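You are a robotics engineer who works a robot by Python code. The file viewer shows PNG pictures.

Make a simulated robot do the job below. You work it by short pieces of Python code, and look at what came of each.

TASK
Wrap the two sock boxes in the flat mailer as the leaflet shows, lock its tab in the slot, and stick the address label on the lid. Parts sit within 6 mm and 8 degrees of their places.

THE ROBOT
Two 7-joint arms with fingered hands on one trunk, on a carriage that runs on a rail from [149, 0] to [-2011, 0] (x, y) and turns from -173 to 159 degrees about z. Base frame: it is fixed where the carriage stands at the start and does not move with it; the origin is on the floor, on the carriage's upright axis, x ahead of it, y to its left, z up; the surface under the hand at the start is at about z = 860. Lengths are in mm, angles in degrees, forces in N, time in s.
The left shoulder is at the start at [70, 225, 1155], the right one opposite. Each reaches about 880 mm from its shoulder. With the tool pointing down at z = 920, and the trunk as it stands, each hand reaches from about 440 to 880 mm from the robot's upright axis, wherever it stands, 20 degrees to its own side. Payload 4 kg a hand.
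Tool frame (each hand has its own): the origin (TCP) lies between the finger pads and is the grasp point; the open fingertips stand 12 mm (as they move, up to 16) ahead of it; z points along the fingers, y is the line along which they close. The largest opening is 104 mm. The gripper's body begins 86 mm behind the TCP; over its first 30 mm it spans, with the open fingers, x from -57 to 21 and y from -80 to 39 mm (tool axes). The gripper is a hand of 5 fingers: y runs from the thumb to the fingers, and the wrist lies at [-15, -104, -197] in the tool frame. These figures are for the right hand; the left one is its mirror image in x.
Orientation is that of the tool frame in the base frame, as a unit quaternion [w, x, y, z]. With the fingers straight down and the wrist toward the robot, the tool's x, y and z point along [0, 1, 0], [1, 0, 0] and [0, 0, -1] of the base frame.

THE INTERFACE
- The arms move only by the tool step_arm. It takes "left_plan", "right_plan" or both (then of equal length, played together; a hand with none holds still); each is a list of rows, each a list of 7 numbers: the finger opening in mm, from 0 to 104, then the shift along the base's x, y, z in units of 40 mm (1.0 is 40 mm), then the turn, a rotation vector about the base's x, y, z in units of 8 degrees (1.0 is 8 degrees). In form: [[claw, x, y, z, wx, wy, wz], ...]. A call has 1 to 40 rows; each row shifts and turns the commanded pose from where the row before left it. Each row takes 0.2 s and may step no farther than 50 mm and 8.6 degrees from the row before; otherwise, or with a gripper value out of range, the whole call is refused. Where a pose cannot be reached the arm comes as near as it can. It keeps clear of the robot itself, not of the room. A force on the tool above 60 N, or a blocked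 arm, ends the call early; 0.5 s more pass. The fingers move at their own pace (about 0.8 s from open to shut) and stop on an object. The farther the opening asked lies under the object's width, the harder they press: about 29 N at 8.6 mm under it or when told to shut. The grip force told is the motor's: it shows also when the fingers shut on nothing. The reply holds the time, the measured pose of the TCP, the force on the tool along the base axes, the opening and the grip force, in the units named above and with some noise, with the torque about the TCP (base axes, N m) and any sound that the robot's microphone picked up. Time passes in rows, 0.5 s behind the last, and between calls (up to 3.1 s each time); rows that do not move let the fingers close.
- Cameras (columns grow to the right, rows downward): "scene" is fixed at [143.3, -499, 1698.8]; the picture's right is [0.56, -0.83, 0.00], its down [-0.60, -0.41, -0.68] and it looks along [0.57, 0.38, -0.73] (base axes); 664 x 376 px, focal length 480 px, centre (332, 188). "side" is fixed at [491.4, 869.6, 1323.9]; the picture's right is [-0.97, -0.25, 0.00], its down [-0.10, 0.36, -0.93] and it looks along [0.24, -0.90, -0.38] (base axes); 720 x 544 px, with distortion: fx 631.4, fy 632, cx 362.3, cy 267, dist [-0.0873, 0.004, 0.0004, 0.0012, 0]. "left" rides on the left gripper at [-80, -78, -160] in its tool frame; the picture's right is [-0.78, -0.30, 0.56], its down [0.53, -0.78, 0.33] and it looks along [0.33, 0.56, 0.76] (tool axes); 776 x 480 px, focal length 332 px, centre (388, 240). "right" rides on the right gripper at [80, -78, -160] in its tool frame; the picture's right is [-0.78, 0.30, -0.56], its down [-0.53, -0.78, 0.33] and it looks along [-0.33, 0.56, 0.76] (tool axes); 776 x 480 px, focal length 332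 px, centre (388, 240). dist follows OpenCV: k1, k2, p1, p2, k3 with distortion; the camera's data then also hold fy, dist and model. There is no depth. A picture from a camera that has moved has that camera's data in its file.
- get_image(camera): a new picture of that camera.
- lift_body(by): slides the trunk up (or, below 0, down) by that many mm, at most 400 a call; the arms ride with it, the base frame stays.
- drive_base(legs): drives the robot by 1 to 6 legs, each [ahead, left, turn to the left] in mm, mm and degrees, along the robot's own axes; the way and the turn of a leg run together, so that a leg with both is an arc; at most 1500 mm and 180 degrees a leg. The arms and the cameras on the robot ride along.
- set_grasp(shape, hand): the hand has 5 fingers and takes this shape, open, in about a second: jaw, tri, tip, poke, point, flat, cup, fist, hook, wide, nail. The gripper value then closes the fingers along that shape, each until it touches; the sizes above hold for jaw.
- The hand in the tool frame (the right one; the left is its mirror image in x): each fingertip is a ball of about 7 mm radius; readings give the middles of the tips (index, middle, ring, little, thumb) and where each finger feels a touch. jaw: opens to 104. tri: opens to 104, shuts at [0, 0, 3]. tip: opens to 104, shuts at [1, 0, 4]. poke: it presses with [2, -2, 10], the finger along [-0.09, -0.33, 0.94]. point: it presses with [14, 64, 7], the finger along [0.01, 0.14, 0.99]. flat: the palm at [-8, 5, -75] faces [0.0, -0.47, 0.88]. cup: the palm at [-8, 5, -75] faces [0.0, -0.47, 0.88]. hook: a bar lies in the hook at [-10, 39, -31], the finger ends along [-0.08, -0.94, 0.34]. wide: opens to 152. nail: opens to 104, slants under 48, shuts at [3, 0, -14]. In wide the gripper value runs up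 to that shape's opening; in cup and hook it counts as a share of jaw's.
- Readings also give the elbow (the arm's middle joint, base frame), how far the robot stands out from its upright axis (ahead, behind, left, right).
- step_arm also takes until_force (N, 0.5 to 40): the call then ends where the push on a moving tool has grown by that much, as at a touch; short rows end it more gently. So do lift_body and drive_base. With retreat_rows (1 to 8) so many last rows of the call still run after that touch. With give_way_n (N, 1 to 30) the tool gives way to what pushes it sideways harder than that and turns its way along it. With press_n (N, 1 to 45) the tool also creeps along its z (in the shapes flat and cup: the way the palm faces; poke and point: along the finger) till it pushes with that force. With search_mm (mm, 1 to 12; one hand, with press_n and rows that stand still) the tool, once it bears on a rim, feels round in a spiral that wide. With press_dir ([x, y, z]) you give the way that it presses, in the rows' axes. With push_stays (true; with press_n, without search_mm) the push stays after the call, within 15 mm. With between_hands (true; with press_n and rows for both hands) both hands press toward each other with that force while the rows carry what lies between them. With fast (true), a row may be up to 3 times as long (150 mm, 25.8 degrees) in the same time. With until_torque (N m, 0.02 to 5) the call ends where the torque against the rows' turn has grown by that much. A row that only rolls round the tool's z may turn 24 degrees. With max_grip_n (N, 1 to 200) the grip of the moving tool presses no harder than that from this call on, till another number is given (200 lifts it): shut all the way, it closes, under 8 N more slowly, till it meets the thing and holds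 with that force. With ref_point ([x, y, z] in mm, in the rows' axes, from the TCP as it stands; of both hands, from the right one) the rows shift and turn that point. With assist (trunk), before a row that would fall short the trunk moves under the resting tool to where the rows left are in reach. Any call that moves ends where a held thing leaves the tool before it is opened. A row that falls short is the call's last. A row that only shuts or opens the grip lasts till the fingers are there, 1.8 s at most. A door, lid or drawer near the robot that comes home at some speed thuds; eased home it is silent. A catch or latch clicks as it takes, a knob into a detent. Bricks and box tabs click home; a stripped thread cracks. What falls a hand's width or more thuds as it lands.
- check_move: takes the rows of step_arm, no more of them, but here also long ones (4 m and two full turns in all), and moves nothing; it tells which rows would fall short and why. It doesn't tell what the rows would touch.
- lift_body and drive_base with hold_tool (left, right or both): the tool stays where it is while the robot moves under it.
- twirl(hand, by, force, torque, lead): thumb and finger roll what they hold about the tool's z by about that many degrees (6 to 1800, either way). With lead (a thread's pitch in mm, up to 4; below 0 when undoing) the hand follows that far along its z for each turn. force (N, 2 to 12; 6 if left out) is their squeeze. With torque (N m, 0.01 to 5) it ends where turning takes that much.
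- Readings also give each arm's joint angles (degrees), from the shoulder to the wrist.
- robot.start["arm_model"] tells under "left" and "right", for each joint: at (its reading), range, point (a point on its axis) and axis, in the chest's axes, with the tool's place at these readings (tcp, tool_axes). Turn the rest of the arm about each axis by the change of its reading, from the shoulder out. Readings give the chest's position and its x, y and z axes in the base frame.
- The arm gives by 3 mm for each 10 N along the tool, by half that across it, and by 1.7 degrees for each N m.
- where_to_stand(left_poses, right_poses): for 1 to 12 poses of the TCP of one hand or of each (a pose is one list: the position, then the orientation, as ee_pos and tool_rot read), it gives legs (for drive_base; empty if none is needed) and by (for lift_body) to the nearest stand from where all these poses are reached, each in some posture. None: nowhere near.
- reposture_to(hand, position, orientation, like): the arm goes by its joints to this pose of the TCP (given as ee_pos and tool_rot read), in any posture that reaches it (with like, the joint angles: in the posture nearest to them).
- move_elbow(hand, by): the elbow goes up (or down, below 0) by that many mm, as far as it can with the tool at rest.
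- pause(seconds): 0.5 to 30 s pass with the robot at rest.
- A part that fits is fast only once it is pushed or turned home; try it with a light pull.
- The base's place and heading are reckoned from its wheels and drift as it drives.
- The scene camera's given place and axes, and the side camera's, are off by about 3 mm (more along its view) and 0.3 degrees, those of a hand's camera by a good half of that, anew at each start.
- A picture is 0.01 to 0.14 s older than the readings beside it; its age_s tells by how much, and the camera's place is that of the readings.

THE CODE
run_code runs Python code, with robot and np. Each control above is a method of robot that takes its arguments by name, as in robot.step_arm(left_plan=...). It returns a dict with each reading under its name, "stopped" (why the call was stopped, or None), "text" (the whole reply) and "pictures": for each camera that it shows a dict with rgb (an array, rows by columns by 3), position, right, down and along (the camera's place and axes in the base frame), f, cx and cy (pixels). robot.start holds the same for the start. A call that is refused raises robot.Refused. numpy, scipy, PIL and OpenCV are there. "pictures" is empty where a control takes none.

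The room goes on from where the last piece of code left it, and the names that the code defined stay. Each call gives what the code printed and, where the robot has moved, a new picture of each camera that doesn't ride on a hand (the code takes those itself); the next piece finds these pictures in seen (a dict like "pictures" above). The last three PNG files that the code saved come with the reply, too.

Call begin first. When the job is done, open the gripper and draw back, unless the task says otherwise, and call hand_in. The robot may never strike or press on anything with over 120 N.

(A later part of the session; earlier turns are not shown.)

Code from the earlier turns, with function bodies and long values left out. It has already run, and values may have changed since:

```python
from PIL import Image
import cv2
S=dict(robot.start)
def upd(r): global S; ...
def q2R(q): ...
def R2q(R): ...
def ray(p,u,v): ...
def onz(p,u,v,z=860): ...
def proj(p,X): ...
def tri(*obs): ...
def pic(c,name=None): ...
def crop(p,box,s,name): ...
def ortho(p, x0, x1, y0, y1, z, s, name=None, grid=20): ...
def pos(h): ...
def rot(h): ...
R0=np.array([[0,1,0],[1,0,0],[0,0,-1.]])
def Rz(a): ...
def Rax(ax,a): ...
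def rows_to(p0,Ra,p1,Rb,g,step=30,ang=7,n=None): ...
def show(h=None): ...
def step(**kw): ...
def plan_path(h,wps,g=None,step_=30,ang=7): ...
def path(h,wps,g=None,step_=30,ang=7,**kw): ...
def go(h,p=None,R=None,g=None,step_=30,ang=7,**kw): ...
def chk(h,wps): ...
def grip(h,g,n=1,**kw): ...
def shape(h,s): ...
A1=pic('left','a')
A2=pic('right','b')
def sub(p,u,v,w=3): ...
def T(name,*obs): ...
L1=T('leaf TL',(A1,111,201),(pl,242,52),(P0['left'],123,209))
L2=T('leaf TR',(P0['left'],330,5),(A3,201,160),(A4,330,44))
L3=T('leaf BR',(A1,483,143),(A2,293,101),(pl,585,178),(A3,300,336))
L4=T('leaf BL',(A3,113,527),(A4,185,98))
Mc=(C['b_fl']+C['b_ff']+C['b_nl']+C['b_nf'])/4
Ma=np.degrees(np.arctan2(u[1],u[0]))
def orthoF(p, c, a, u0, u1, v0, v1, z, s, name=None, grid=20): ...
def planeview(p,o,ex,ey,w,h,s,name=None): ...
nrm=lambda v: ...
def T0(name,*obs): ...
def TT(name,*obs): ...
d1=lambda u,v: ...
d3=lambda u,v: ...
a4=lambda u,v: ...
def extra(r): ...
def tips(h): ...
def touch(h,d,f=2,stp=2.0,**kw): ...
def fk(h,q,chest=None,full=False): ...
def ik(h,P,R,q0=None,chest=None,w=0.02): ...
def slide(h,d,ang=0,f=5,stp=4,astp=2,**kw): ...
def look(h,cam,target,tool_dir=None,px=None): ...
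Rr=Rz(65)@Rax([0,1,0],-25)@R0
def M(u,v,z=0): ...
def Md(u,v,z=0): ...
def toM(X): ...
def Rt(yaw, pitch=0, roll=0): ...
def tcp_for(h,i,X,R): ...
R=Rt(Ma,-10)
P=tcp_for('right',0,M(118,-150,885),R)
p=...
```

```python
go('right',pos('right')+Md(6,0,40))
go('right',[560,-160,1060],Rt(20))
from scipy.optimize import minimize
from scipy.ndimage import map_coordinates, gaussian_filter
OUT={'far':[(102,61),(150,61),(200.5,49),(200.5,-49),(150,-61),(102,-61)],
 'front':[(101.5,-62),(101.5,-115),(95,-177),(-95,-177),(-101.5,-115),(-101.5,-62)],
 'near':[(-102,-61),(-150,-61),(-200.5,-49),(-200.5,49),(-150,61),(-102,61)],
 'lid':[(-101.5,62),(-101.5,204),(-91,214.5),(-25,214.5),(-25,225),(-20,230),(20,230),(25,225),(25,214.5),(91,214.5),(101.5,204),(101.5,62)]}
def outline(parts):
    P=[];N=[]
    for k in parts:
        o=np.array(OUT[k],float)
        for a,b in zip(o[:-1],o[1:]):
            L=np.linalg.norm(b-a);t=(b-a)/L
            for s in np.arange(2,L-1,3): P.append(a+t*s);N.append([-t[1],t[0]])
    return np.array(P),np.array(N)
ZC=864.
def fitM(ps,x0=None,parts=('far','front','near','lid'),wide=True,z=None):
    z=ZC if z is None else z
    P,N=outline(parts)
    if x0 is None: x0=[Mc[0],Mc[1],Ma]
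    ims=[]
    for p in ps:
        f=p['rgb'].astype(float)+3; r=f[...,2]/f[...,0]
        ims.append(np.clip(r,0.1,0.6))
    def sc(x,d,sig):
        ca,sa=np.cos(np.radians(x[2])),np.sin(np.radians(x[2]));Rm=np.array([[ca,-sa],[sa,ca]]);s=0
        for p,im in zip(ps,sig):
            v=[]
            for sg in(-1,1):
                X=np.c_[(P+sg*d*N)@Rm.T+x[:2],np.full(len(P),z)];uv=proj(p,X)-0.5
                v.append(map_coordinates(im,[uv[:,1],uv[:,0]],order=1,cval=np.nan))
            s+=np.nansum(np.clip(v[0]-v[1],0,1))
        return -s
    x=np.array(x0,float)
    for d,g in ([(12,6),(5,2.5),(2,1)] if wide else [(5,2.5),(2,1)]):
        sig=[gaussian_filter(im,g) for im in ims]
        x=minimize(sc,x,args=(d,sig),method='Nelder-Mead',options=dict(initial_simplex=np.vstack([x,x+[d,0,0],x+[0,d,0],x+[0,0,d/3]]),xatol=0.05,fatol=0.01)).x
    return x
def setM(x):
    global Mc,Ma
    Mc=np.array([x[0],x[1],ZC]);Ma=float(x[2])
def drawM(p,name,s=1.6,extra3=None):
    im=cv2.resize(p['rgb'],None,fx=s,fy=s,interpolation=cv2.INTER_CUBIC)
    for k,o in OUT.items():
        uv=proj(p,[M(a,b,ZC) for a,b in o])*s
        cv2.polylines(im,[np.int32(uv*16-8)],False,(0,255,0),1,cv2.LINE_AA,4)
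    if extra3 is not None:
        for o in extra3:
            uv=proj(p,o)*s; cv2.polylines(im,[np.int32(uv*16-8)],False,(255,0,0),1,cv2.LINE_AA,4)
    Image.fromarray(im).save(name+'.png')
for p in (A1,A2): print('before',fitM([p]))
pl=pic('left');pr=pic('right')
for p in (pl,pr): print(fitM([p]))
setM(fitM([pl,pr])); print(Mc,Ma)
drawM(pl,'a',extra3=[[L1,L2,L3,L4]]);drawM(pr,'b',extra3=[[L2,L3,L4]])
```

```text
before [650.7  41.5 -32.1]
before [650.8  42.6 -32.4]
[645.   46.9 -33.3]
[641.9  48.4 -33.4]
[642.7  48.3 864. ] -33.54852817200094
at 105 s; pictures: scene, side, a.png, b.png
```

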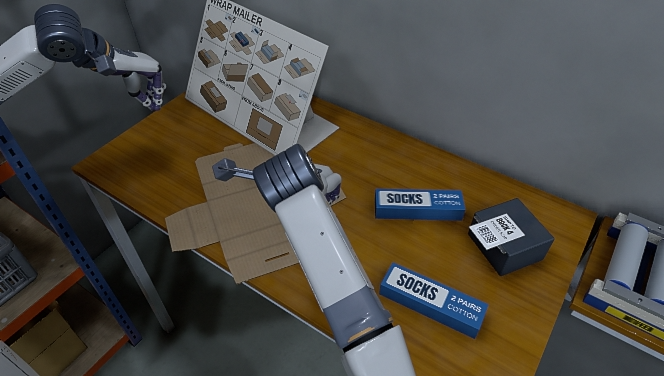

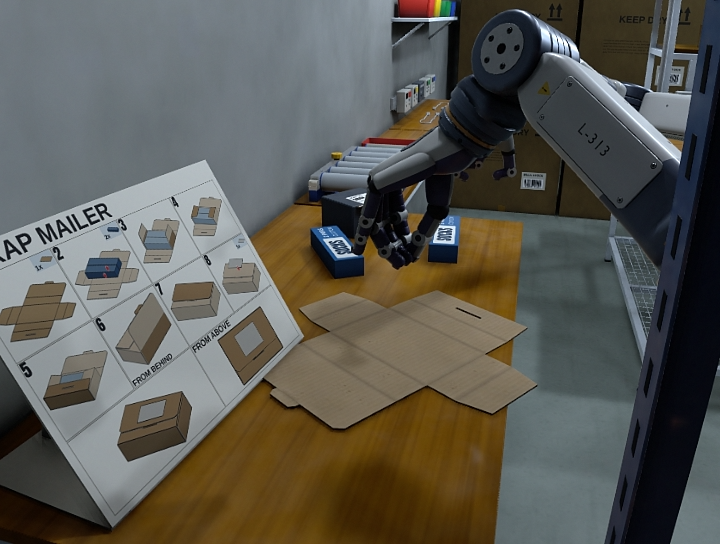

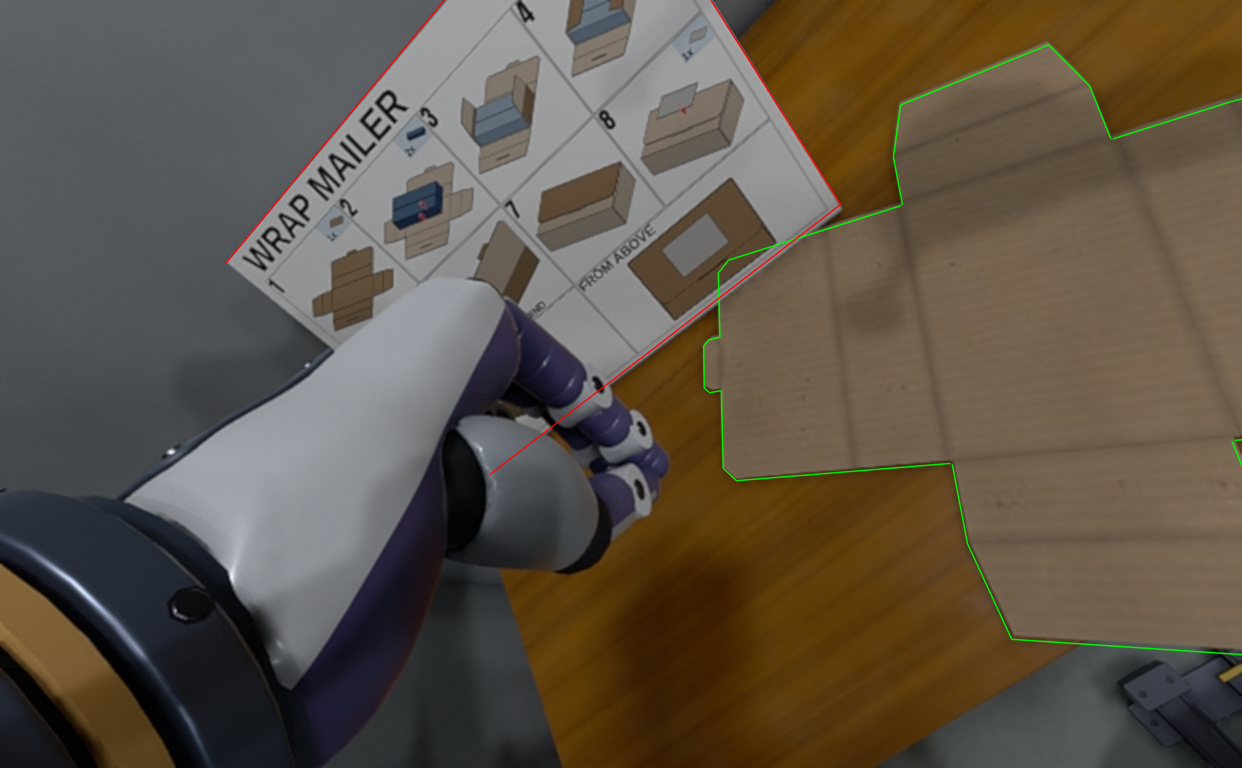

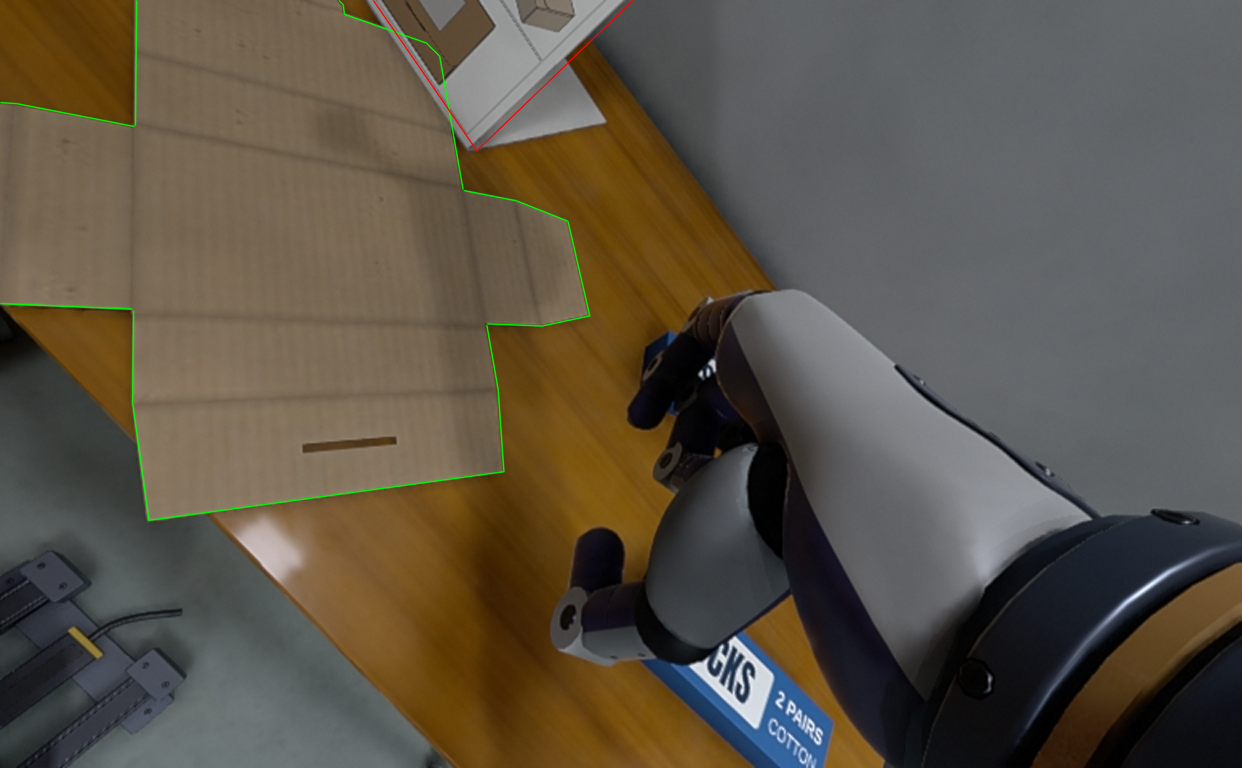

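```python
print('corner',M(-200.5,-49),M(-200.5,49),M(-150,-61))
pin=M(-188,-33,863); print(pin)
for yaw,pit in [(-30,70),(-45,70),(-45,80),(-30,85)]:
    R=Rt(yaw,pit)
    for dx in (0,-60):
        q,e,m=ik('left',pin+[dx,0,0],R); print(yaw,pit,dx,q,round(e,1),round(m),fk('left',q,full=True)[2][3])
R=Rt(15,0); P=np.array([800,130,888.])-R@np.array([-11,103,-17]); print(P,ik('right',P,R))
shape('left','tri')
Rp=Rt(-35,75)
chk('left',[([480,260,1020],Rt(-30,30)),([400,200,920],Rp),(pin+[-50,30,0],Rp),(pin,Rp)])
```

```text
corner [448.6 118.2   0. ] [502.7 199.9   0. ] [484.   80.3   0. ]
[467.8 124.7 863. ]
-30 70 0 [  0.6  50.8 -48.8 114.6  66.6  38.4 -34.5] 0.0 29 [ 85.6 479.5 932. ]
-30 70 -60 [ -2.8  56.7 -56.2 120.8  68.   47.5 -40.5] 0.0 23 [ 71.3 500.7 957.6]
-45 70 0 [  7.   55.2 -50.2 108.7  42.6  36.8  -1.8] 0.0 35 [107.7 496.  954.8]
-45 70 -60 [  2.6  61.4 -55.8 116.   49.4  42.9 -13. ] 0.0 28 [ 89.1 516.2 981.8]
-45 80 0 [  4.1  48.4 -46.6 101.1  32.8  48.    4.5] 0.0 43 [100.4 470.3 923.5]
-45 80 -60 [ -0.4  54.7 -52.4 108.4  38.9  53.1  -5.9] 0.0 36 [ 80.5 494.1 949.2]
-30 85 0 [ -1.6  41.6 -45.1 102.4  43.4  52.3 -16.9] 0.0 42 [ 76.8 440.8 894.6]
-30 85 -60 [ -6.6  47.  -50.3 108.7  46.1  58.5 -24.3] 0.0 35 [ 54.6 463.9 915.6]
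[697.7 114.  871. ] (array([ 76.4,  -4.8, -81.6,  50.3,  47.7, -60.9,  46.4]), np.float64(0.004064645258413414), np.float64(18.204624627142543))
every row is in reach
left fingertips at the last pose, as now bent (base frame): [[478.0, 106.0, 916.0], [488.0, 121.0, 917.0], [440.0, 174.0, 869.0], [441.0, 188.0, 870.0], [457.0, 132.0, 807.0]]
at 106 s; pictures: scene, side
```

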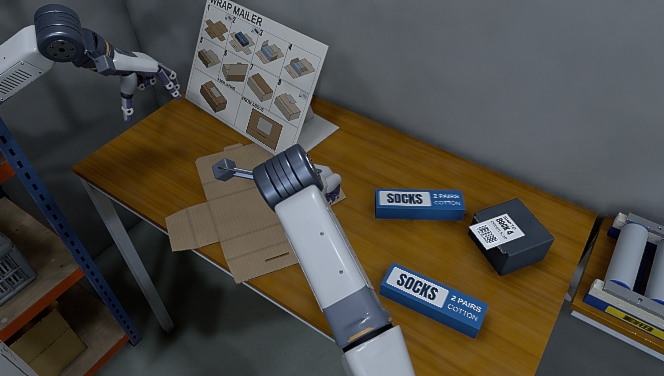

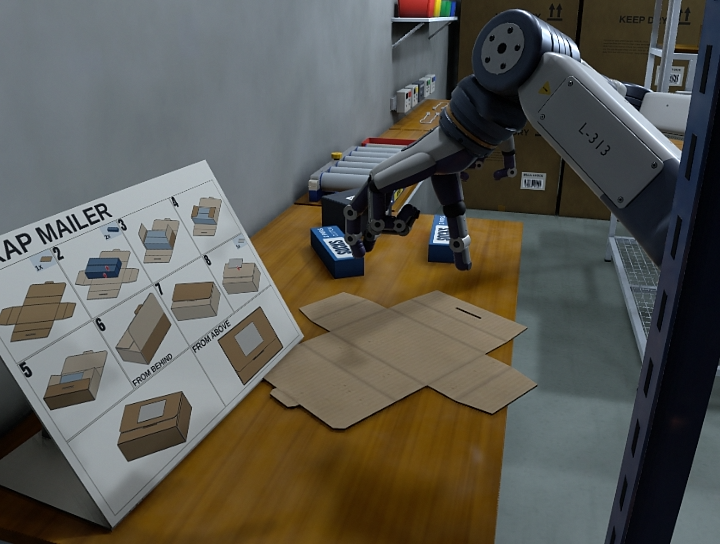

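```python
sc=pic('scene'); sd=pic('side')
print('rack foot',onz(sc,133,345,0), 'ray pts',onz(sc,40,190,800),onz(sc,40,190,900))
for z in (600,800,1000,1200): print(z,onz(sd,640,450,z) , onz(sd,685,220,z))
print('table',onz(sc,72,168,861),onz(sc,318,328,861),onz(sd,500,500,861),onz(sd,522,222,861),onz(sc,600,213,861))
crop(sc,(0,100,250,376),4,'a')
```

```text
rack foot [388.  558.7   0. ] ray pts [418.3 589.  800. ] [387.7 467.9 900. ]
600 [ 237.2 -134.7  600. ] [ -132.2 -1635.4   600. ]
800 [307.4 142.8 800. ] [  40.1 -943.3  800. ]
1000 [ 377.7  420.2 1000. ] [ 212.4 -251.2 1000. ]
1200 [ 447.9  697.7 1200. ] [ 384.7  440.8 1200. ]
table [488.9 516.8 861. ] [ 481.2 -239.   861. ] [482.1 346.9 861. ] [ 485.6 -605.8  861. ] [1072.9 -609.7  861. ]
at 106 s; pictures: a.png
```

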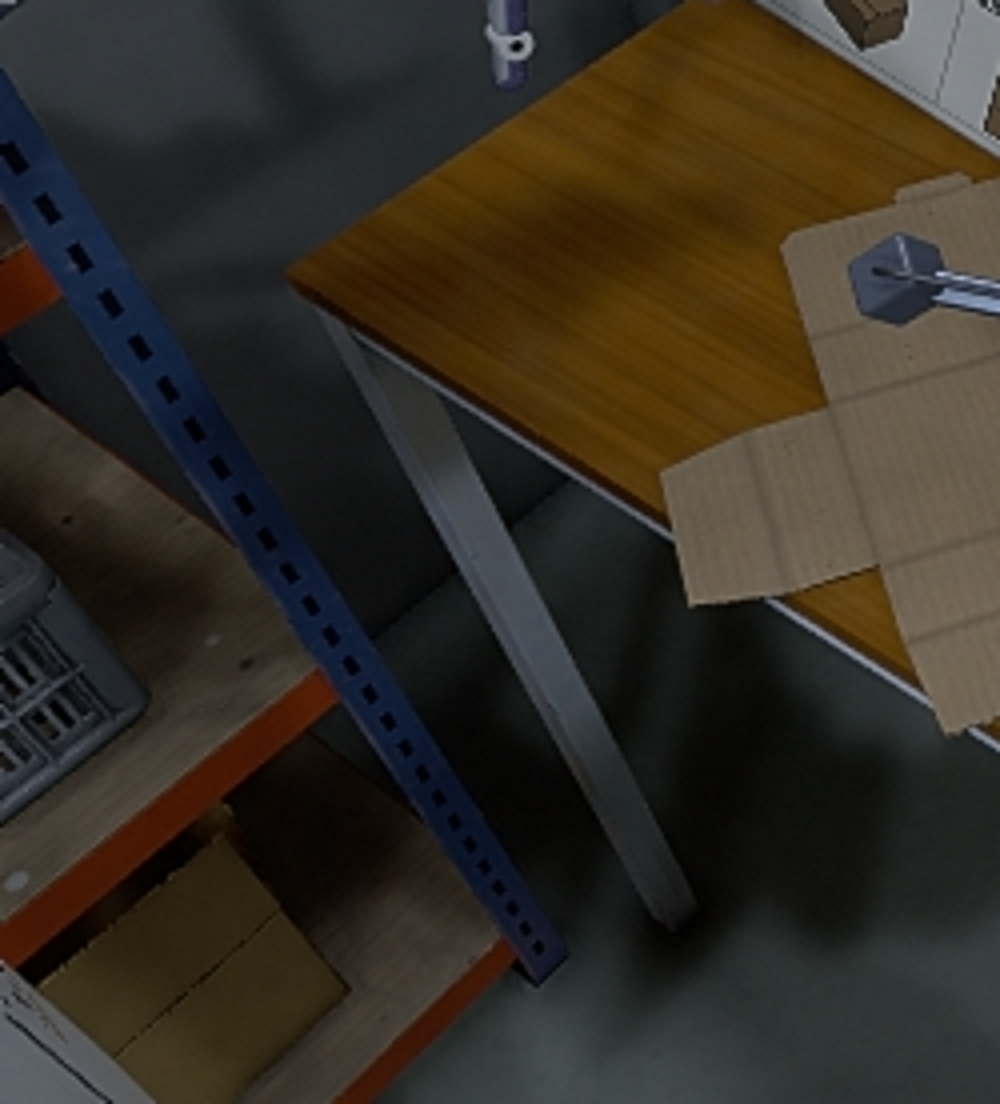

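```python
ch=(np.array([-70,0,1155.]),np.eye(3))
for yaw,pit in [(30,70),(45,70),(45,80),(30,85)]:
    R=Rt(yaw,pit)
    for dx in (0,-60):
        q,e,m=ik('right',pin+[dx,0,0],R,chest=ch); print(yaw,pit,dx,q,round(e,1),round(m),fk('right',q,ch,full=True)[2][3])
R=Rt(0,0); P=np.array([800,140,888.])-R@np.array([11,103,-17]); q=ik('left',P,R,chest=ch);print(P,q,fk('left',q[0],ch,full=True)[2][3])
go('left',[660,170,1050],Rt(0))
go('right',[560,-200,1060],Rt(20))
r=upd(robot.drive_base(legs=[[-70,0,0]])); extra(r); print(S['robot x, y, heading'],S['stands out'],S['chest position'])
shape('left','flat'); shape('right','tri')
show()
```

```text
30 70 0 [ 28.3  14.9 -73.5  92.5 -86.8 -43.8 112.9] 0.0 38 [ 163.1 -294.2  864.1]
30 70 -60 [ 21.2  16.6 -74.3 100.5 -88.7 -45.9 106.6] 0.0 40 [ 125.  -303.5  848. ]
45 70 0 [ 24.3  17.1 -61.8  91.   63.5  22.5 -36. ] 0.0 40 [ 144.4 -308.   857.9]
45 70 -60 [ 31.7  23.9 -80.9 100.2 -93.5 -38.1 125.9] 0.0 44 [ 170.2 -344.9  885.4]
45 80 0 [ 26.2  15.3 -66.2  82.5  49.7  37.9 -21.5] 0.0 38 [ 154.2 -297.3  860. ]
45 80 -60 [ 18.2  17.7 -65.3  92.   49.3  36.5 -28.6] 0.0 41 [ 110.6 -310.9  844.5]
30 85 0 [  35.6   12.1  -86.4   78.9 -101.6  -63.7  133.1] 0.0 35 [ 197.2 -276.8  882.1]
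30 85 -60 [  29.4   14.5  -86.4   87.5 -104.3  -64.5  126.2] 0.0 37 [ 164.9 -290.8  864.3]
[697. 129. 871.] (array([ 73.4,  17.5, -71.3,  54.8,  46.6, -61.6,  39.9]), np.float64(0.0007295410486667102), np.float64(40.53604374042169)) [ 317.9  309.3 1066.8]
[-72.2, 2.4, 0.2] [737.0, 2161.0, 484.0, 565.0] [-68.0, 0.4, 1158.9]
left pos [ 589.6  170.3 1050.5] F [0.2, 0.0, 0.1] T [0.0, -0.01, 0.01] gap 0.0 gf 0.1 J [80.6, 34.6, -60.9, 90.0, 53.7, -88.5, 46.0]
right pos [ 490.6 -199.1 1060.5] F [-0.4, -0.5, -1.2] T [0.01, 0.03, 0.0] gap 102.3 gf 0.0 J [84.6, 53.8, -65.6, 110.3, 72.6, -79.5, 34.6]
at 112 s; pictures: scene, side
```

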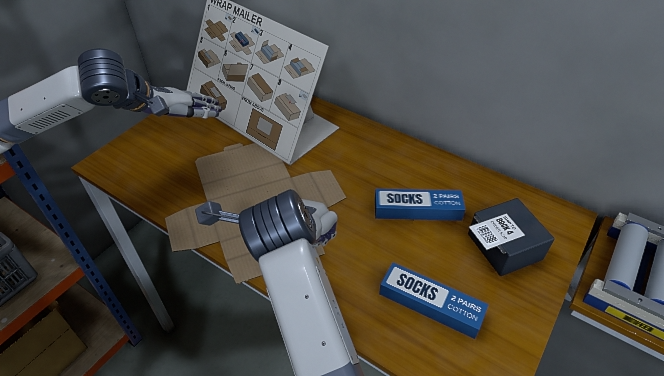

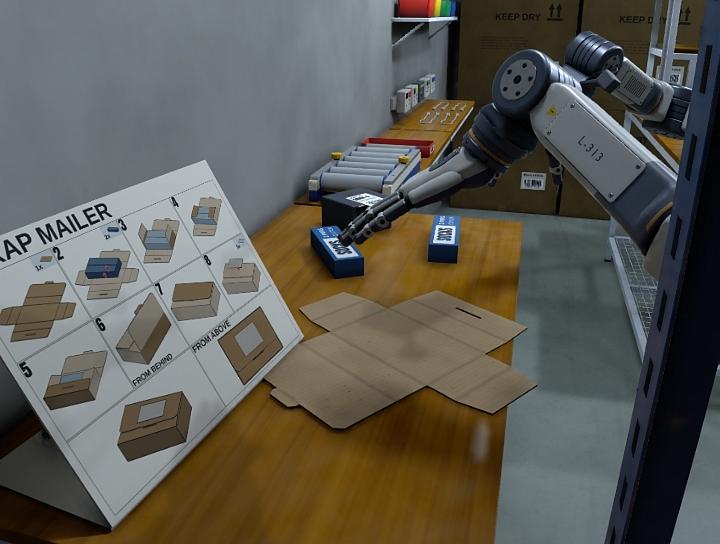

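```python
Rp=Rt(35,75)
wp=[([420,-60,1000],Rt(30,35)),([400,50,900],Rp),(pin+[-50,-35,0],Rp)]
chk('right',wp+[(pin,Rp),(pin+[-60,0,0],Rp)])
r=path('right',wp,g=40,step_=20,ang=5)
show('right'); print(tips('right'))
pr=pic('right'); drawM(pr,'a')
```

```text
every row is in reach
right fingertips at the last pose, as now bent (base frame): [[418.0, 142.0, 919.0], [429.0, 128.0, 917.0], [377.0, 72.0, 870.0], [378.0, 59.0, 871.0], [397.0, 117.0, 806.0]]
right pos [418.6  90.  862.9] F [-0.2, -0.1, 0.7] T [-0.01, 0.0, -0.01] gap 38.6 gf 0.1 J [22.6, 22.9, -73.7, 98.2, -103.1, -44.4, 126.3]
[[423.1 104.2 888.1]
 [432.3  88.9 888.3]
 [387.8  38.2 870. ]
 [388.8  25.2 870.5]
 [414.6  87.3 835.6]]
at 117 s; pictures: scene, side, a.png
```

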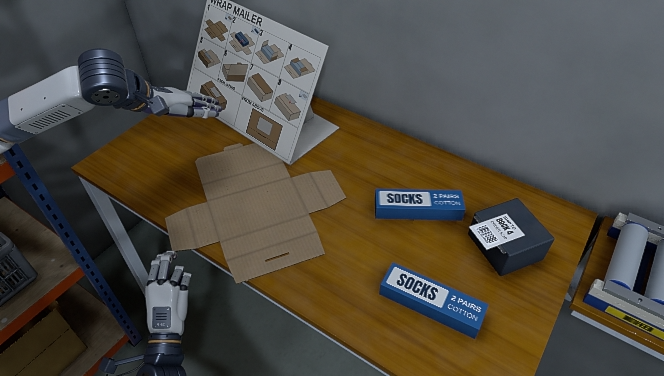

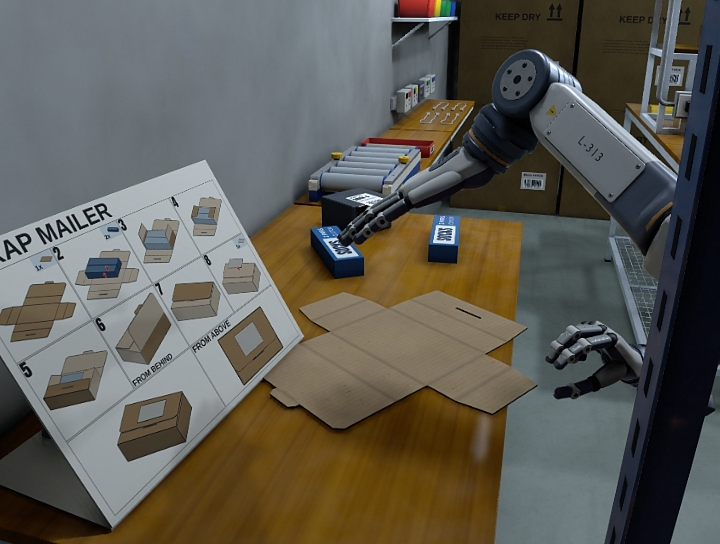

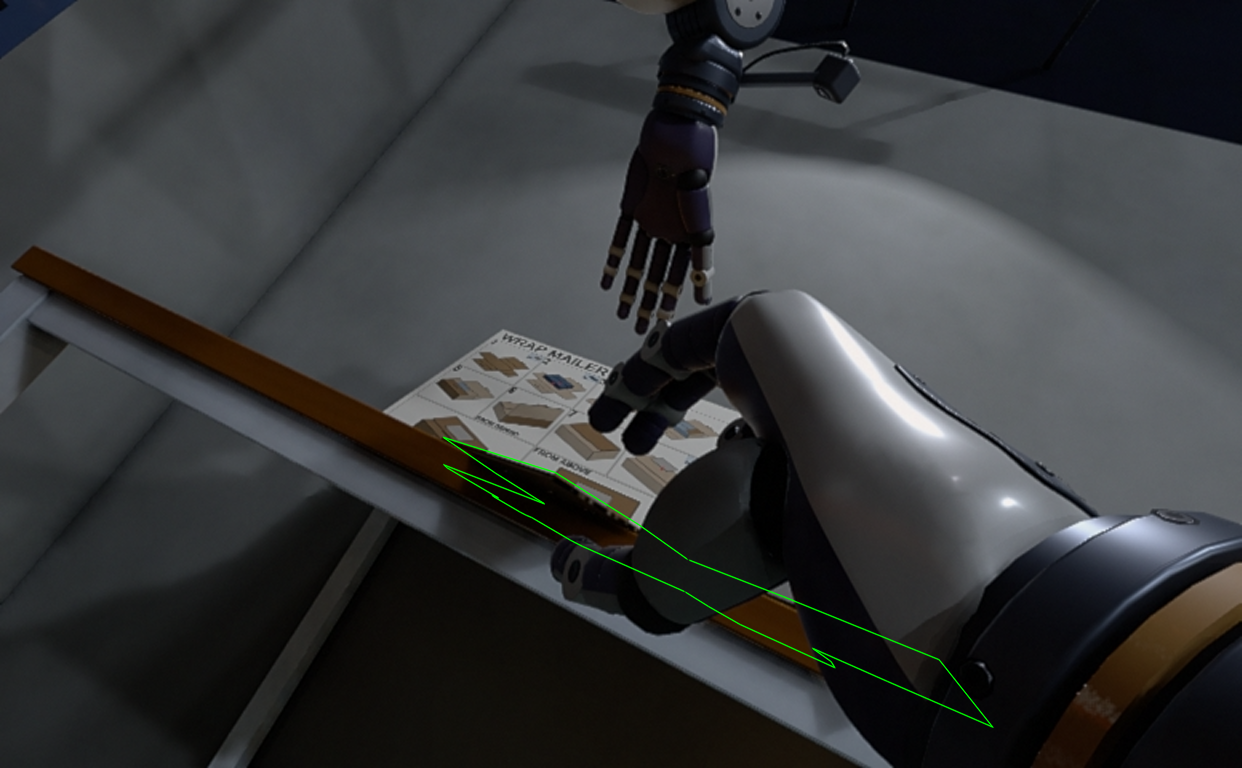

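```python
R=Rt(-5,0); P=tcp_for('left',1,[797,140,890],R)
go('left',P+[-25,0,40],R); go('left',P+[-10,0,0],R,step_=10); go('left',P,R,step_=3)
print(tips('left')); show('left')
go('right',[463,123,863],Rp,step_=8)
show('right')
grip('right',0,1,max_grip_n=12); grip('right',0,3)
show('right'); print(tips('right'))
pl=pic('left','a'); pr=pic('right','b')
```

```text
[[783.1 120.  891.6]
 [797.4 141.4 890. ]
 [789.5 163.1 894. ]
 [769.8 187.9 905.6]
 [743.2  94.  916.6]]
left pos [690.5 138.7 869.5] F [0.8, -0.1, 0.8] T [-0.03, 0.01, 0.02] gap 0.0 gf 0.1 J [70.5, 20.1, -66.9, 58.0, 46.8, -60.9, 33.1]
right pos [462.2 122.6 864. ] F [0.3, -0.2, -1.0] T [-0.01, -0.01, 0.01] gap 38.6 gf 0.1 J [27.6, 16.0, -72.8, 89.1, -102.1, -42.3, 128.5]
   > right_touch: [[9.4, 2.0, 5.6], [-8.6, 1.6, 5.4], -, -, [-0.5, -2.1, 1.7]]
   > right_touch: [[8.8, 1.8, 6.3], [-9.0, 2.2, 5.6], -, -, [-0.2, -2.0, 2.7]]
right pos [462.1 122.2 863.8] F [0.7, -0.1, -0.3] T [0.04, -0.03, -0.05] gap 0.0 gf 11.7 J [27.5, 16.0, -72.8, 89.1, -102.2, -42.4, 128.6]
[[462.  133.  870.3]
 [471.6 117.7 868.2]
 [423.7  65.  875.1]
 [427.   51.8 875.6]
 [463.7 123.3 856.2]]
at 126 s; pictures: scene, side, a.png, b.png
```

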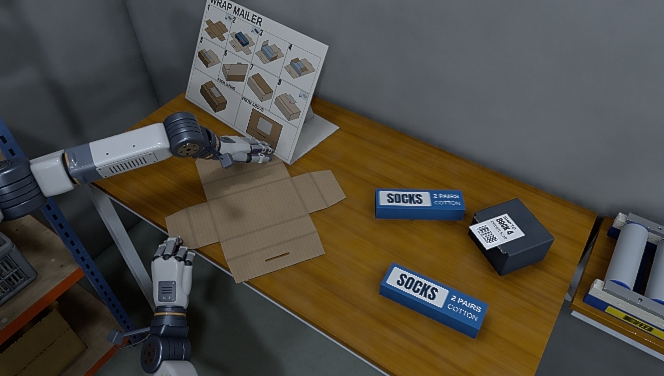

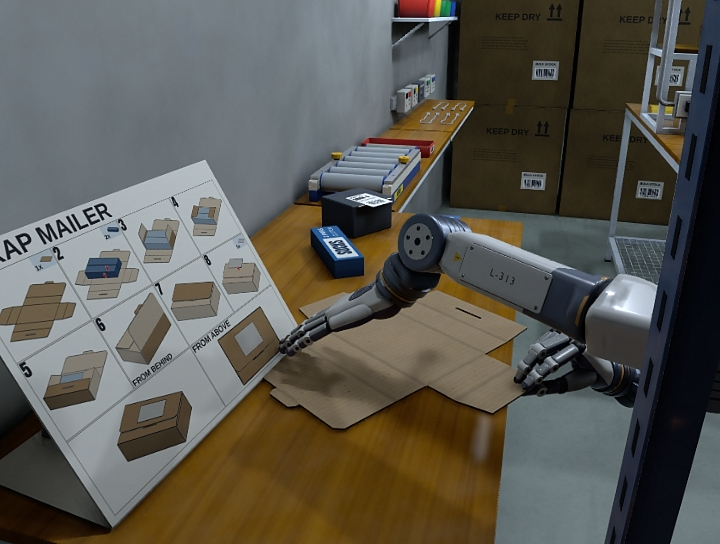

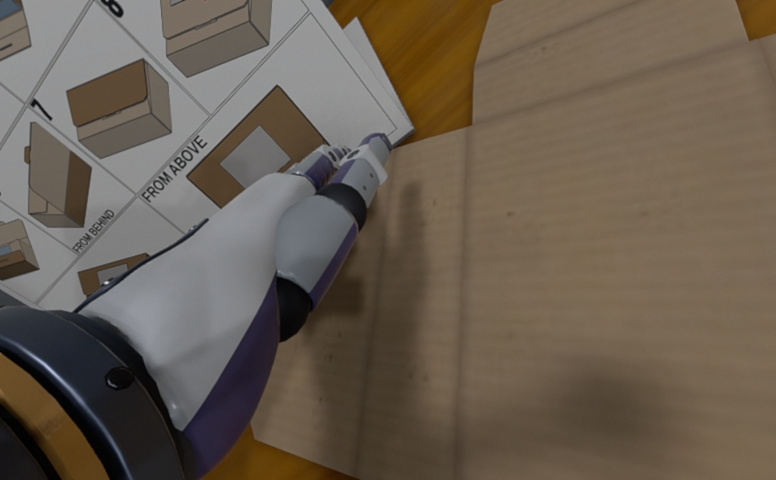

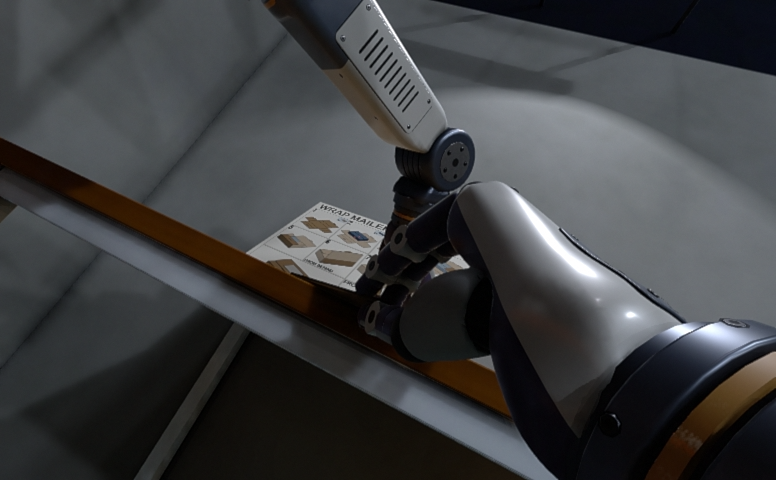

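```python
touch('right',[-30,0,0],8,2)
show()
pl=pic('left'); x=fitM([pl]); print(x); setM(x); drawM(pl,'a',1.3)
```

```text
> left_touch: [-, [6.5, 112.8, -17.6], -, -, -]
   > right_touch: [[8.7, 2.1, 6.9], [-9.2, 2.7, 5.0], -, -, [-0.3, -1.7, 1.6]]
   > stopped in row 10 (right hand): the force on the tool changed by as much as was asked; the commanded pose now lies on the row's line, as far along as the tool got
touch: stopped in row 10 (right hand): the force on the tool changed by as much as was asked; the commanded pose now lies on the row's line, as far along as the tool got [449.2 122.5 864. ] F [1.1, -0.1, 0.0]
left pos [689.4 137.4 870.1] F [0.0, -0.2, 0.8] T [0.02, -0.09, 0.04] gap 96.2 gf 0.0 J [70.2, 20.6, -66.9, 59.3, 46.1, -60.6, 33.9]
right pos [449.2 122.5 864. ] F [1.1, -0.1, 0.0] T [0.02, -0.06, -0.05] gap 0.0 gf 11.9 J [26.0, 16.5, -72.9, 91.1, -102.1, -43.0, 126.7]
[631.9  44.7 -33.2]
at 128 s; pictures: scene, side, a.png
```

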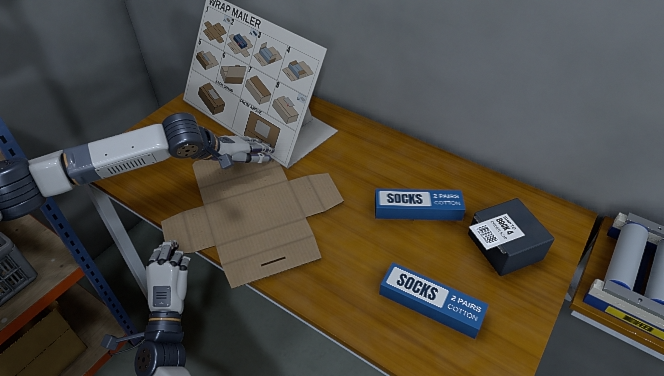

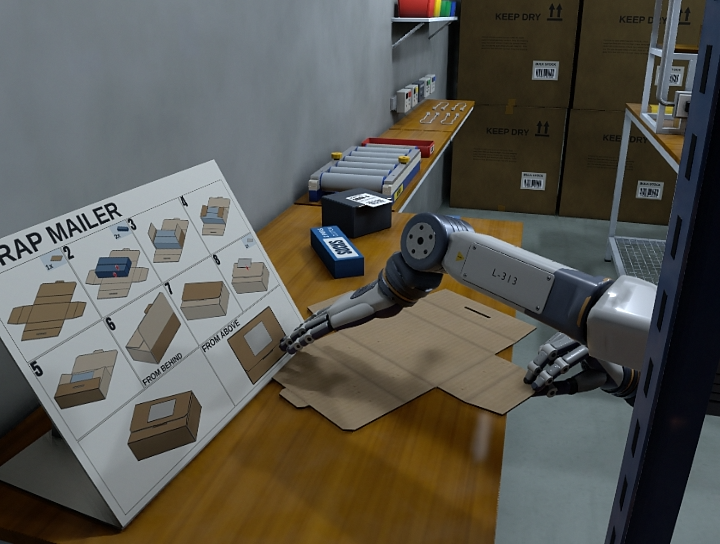

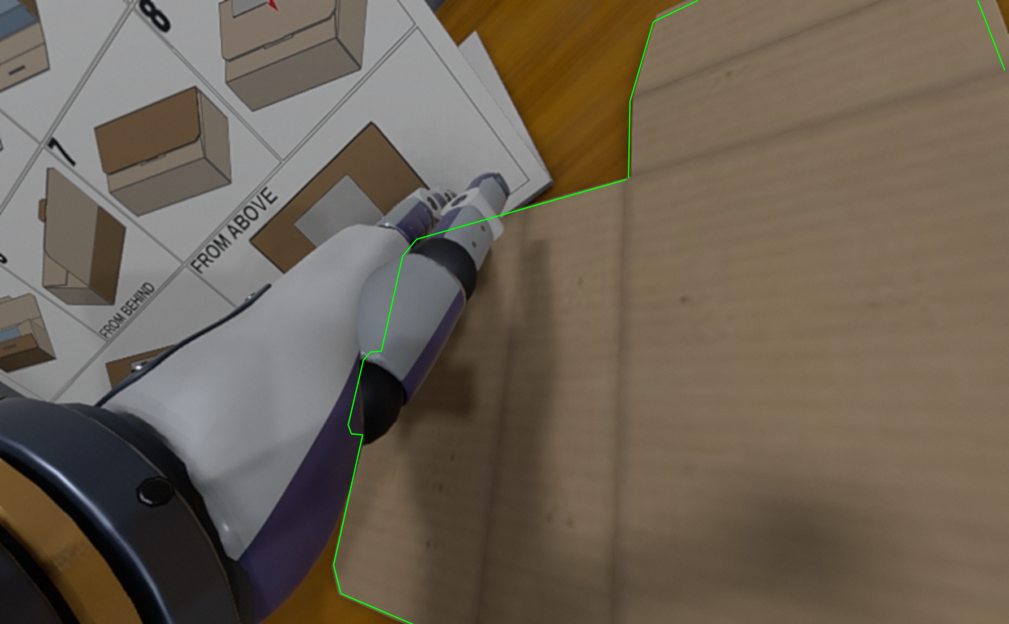

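```python
grip('right',0,2,max_grip_n=25)
for k in range(4):
    r=step(left_plan=[[104,2/40,0,0,0,0,0]]*2+[[104,0,0,0,0,0,0]]*2)
    print(pos('left'),S['left_mean force'],pos('right'),S['right_mean force'])
    if np.linalg.norm(S['left_mean force'])>20: break
pl=pic('left'); x=fitM([pl]); print(x); setM(x); drawM(pl,'a',1.3)
```

```text
> left_touch: [-, [6.8, 115.7, -20.1], -, -, -]
   > right_touch: [[10.8, 0.8, 5.6], [-11.9, 1.8, 5.2], -, -, [0.3, -3.4, 2.0]]
   > left_touch: [-, [6.1, 115.8, -22.1], -, -, -]
   > right_touch: [[7.9, 1.3, 5.7], [-14.1, 0.2, 5.4], -, -, [-1.5, -3.3, 1.6]]
[692.1 137.1 872.9] [-6.17, 0.26, 3.79] [450.  123.1 864.9] [4.46, 0.31, 1.29]
   > left_touch: [-, [5.6, 112.2, -17.0], -, -, -]
   > right_touch: [[7.7, 1.3, 4.5], [-8.5, 2.1, 5.6], -, -, [-0.4, -1.8, 2.1]]
[695.9 137.2 876.5] [-11.31, 1.23, 7.96] [450.5 121.5 864.8] [6.97, -0.88, 0.4]
   > left_touch: [-, [7.5, 111.8, -16.0], -, -, -]
   > right_touch: [[8.2, 1.6, 5.3], [-7.7, 1.8, 5.4], -, -, [-0.8, -1.6, 2.7]]
[700.1 136.3 878. ] [-15.62, 1.27, 10.11] [451.1 121.6 864. ] [10.33, -0.52, -0.12]
   > left_touch: [-, [5.4, 113.3, -18.1], -, -, -]
   > right_touch: [[8.1, 0.8, 5.0], [-3.8, 2.4, 7.4], -, -, [0.1, -2.6, 1.9]]
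[702.3 136.  875.8] [-21.8, 1.6, 9.55] [454.7 120.6 865.2] [16.92, -0.61, 0.08]
[642.7  44.1 -33.9]
at 135 s; pictures: scene, side, a.png
```

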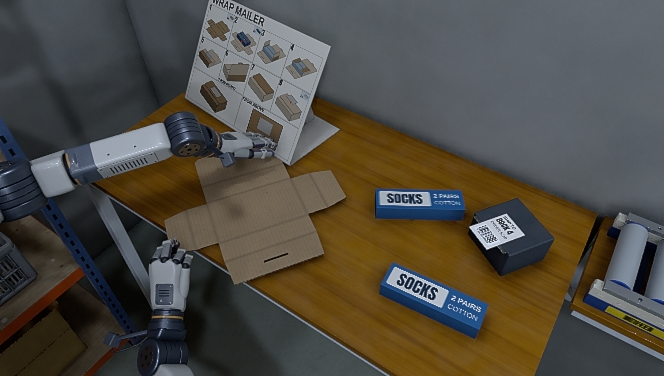

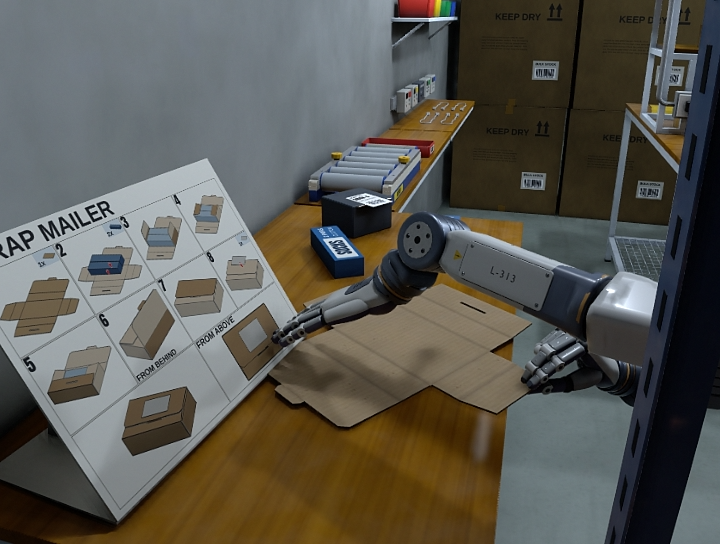

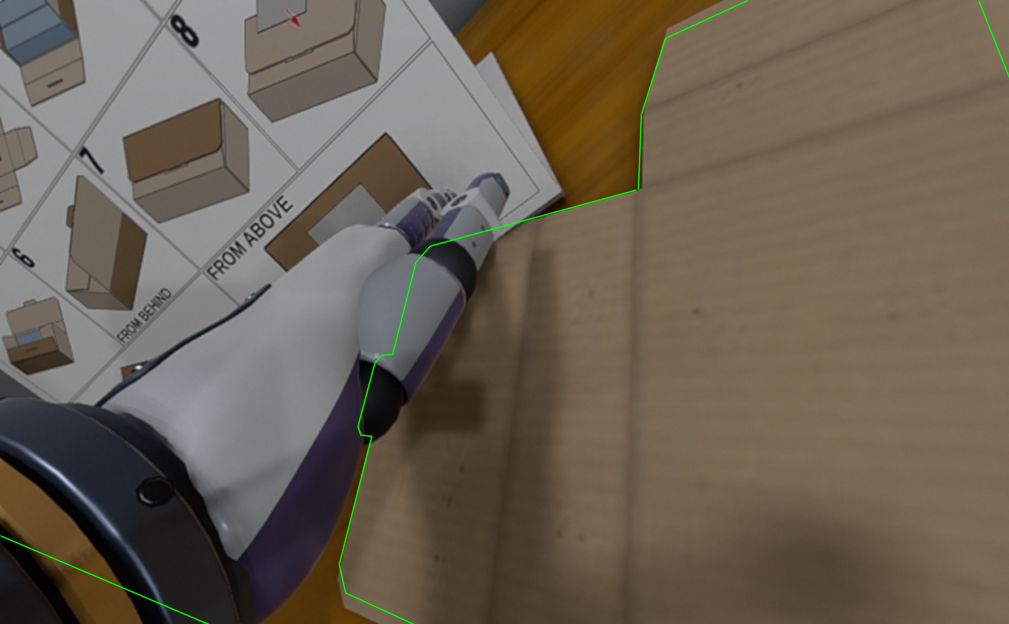

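```python
for k in range(3):
    r=upd(robot.pause(seconds=2)); print(pos('left'),S['left_mean force'],pos('right'),S['right_mean force'])
sd=pic('side'); crop(sd,(200,270,400,440),6,'a')
pl=pic('left'); crop(pl,(330,60,530,260),5,'b')
```

```text
[703.8 135.  875.6] [-17.74, 0.41, 7.99] [452.7 121.3 864.3] [13.93, -0.21, 0.42]
[703.6 135.4 876. ] [-13.46, -0.22, 7.14] [452.3 121.7 863.9] [11.31, -0.01, 0.29]
[703.4 135.3 876.5] [-10.47, -0.61, 7.05] [452.3 121.7 864. ] [10.39, 0.3, 0.25]
at 141 s; pictures: scene, side, a.png, b.png
```

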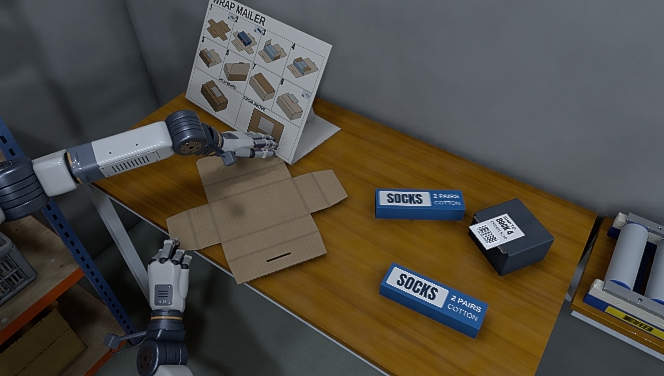

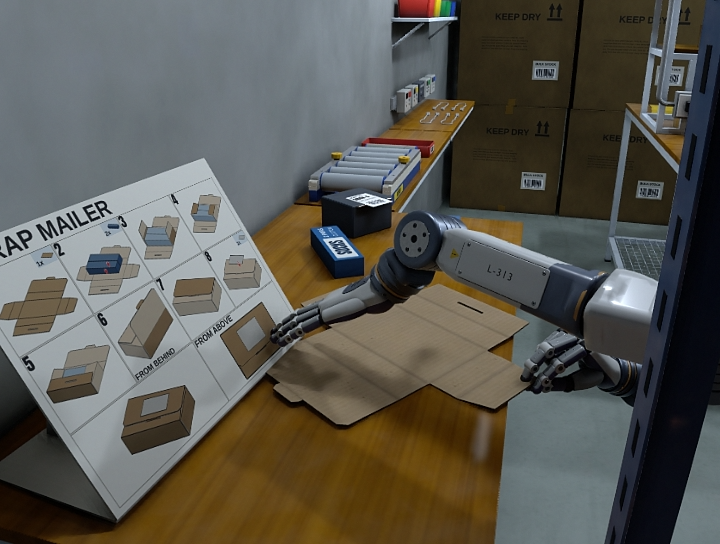

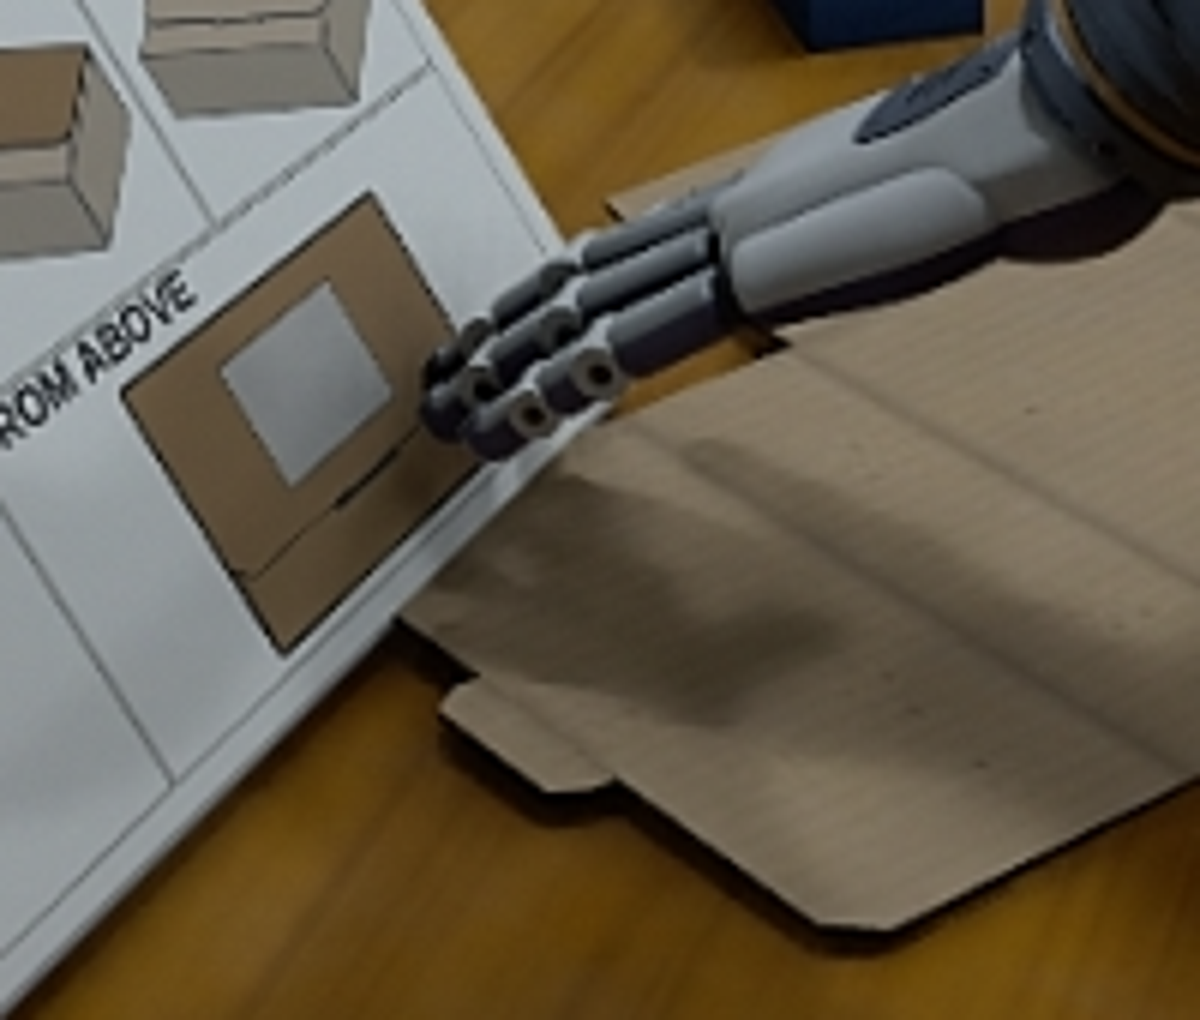

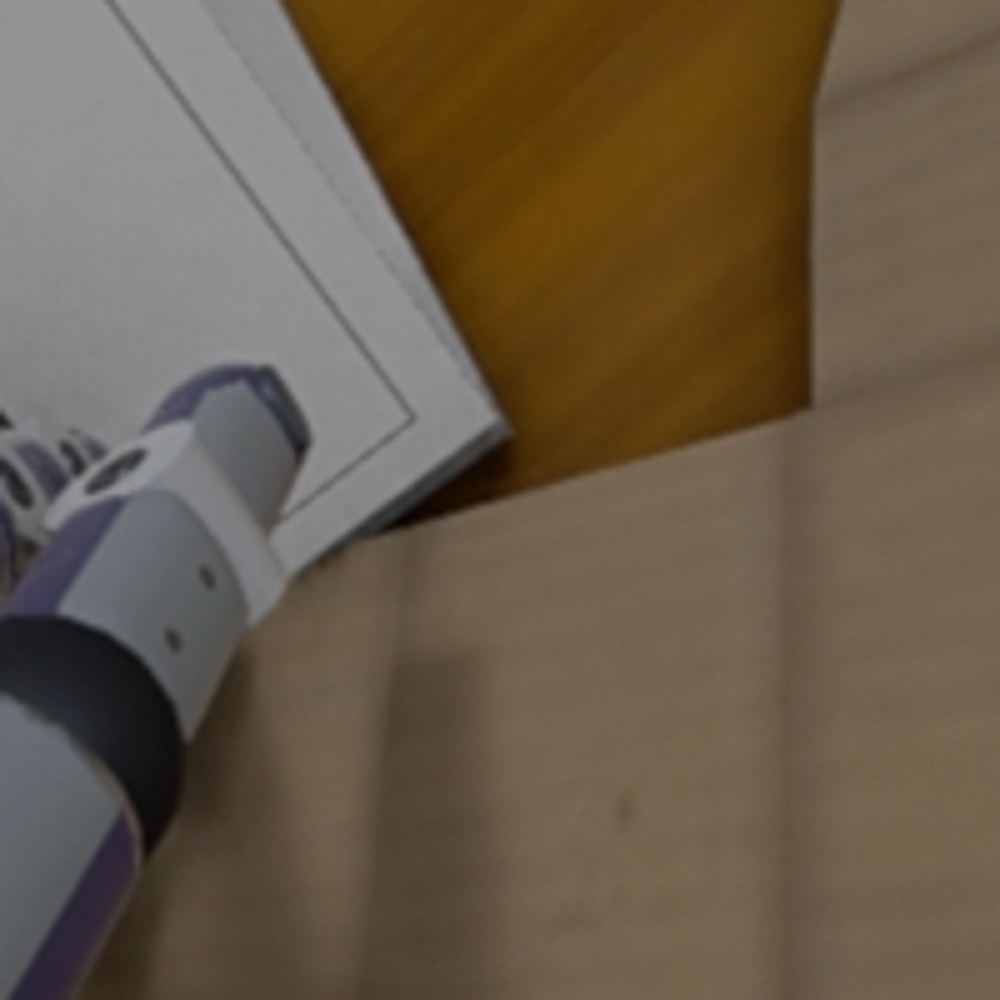

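```python
r=step(left_plan=[[104,-3/40,0,0,0,0,0]]*3+[[104,-10/40,0,5/40,0,0,0]]*2+[[104,0,0,0,0,0,0]]*2)
show()
grip('right',40,1)
go('right',pos('right')+[-45,-30,0],Rp,step_=10)
go('left',[600,260,1040],Rt(-10))
sd=pic('side'); crop(sd,(200,270,400,440),6,'a')
pl=pic('left'); x=fitM([pl]); print(x); setM(x); drawM(pl,'b',1.5,extra3=[[L1,L2,L3,L4]])
```

```text
> right_touch: [-, [-5.7, 5.7, 9.4], -, -, [-1.1, -1.9, -0.5]]
left pos [675.8 137.9 879.9] F [-0.8, -0.3, -0.4] T [-0.04, 0.01, -0.02] gap 96.2 gf 0.0 J [69.8, 22.7, -66.2, 64.5, 45.4, -63.5, 35.8]
right pos [449.3 122.4 864.6] F [0.5, 0.4, 1.7] T [0.04, -0.2, 0.0] gap 0.0 gf 24.7 J [26.3, 16.7, -73.0, 91.1, -102.1, -42.6, 127.1]
[637.6  42.3 -33.6]
at 148 s; pictures: scene, side, a.png, b.png
```

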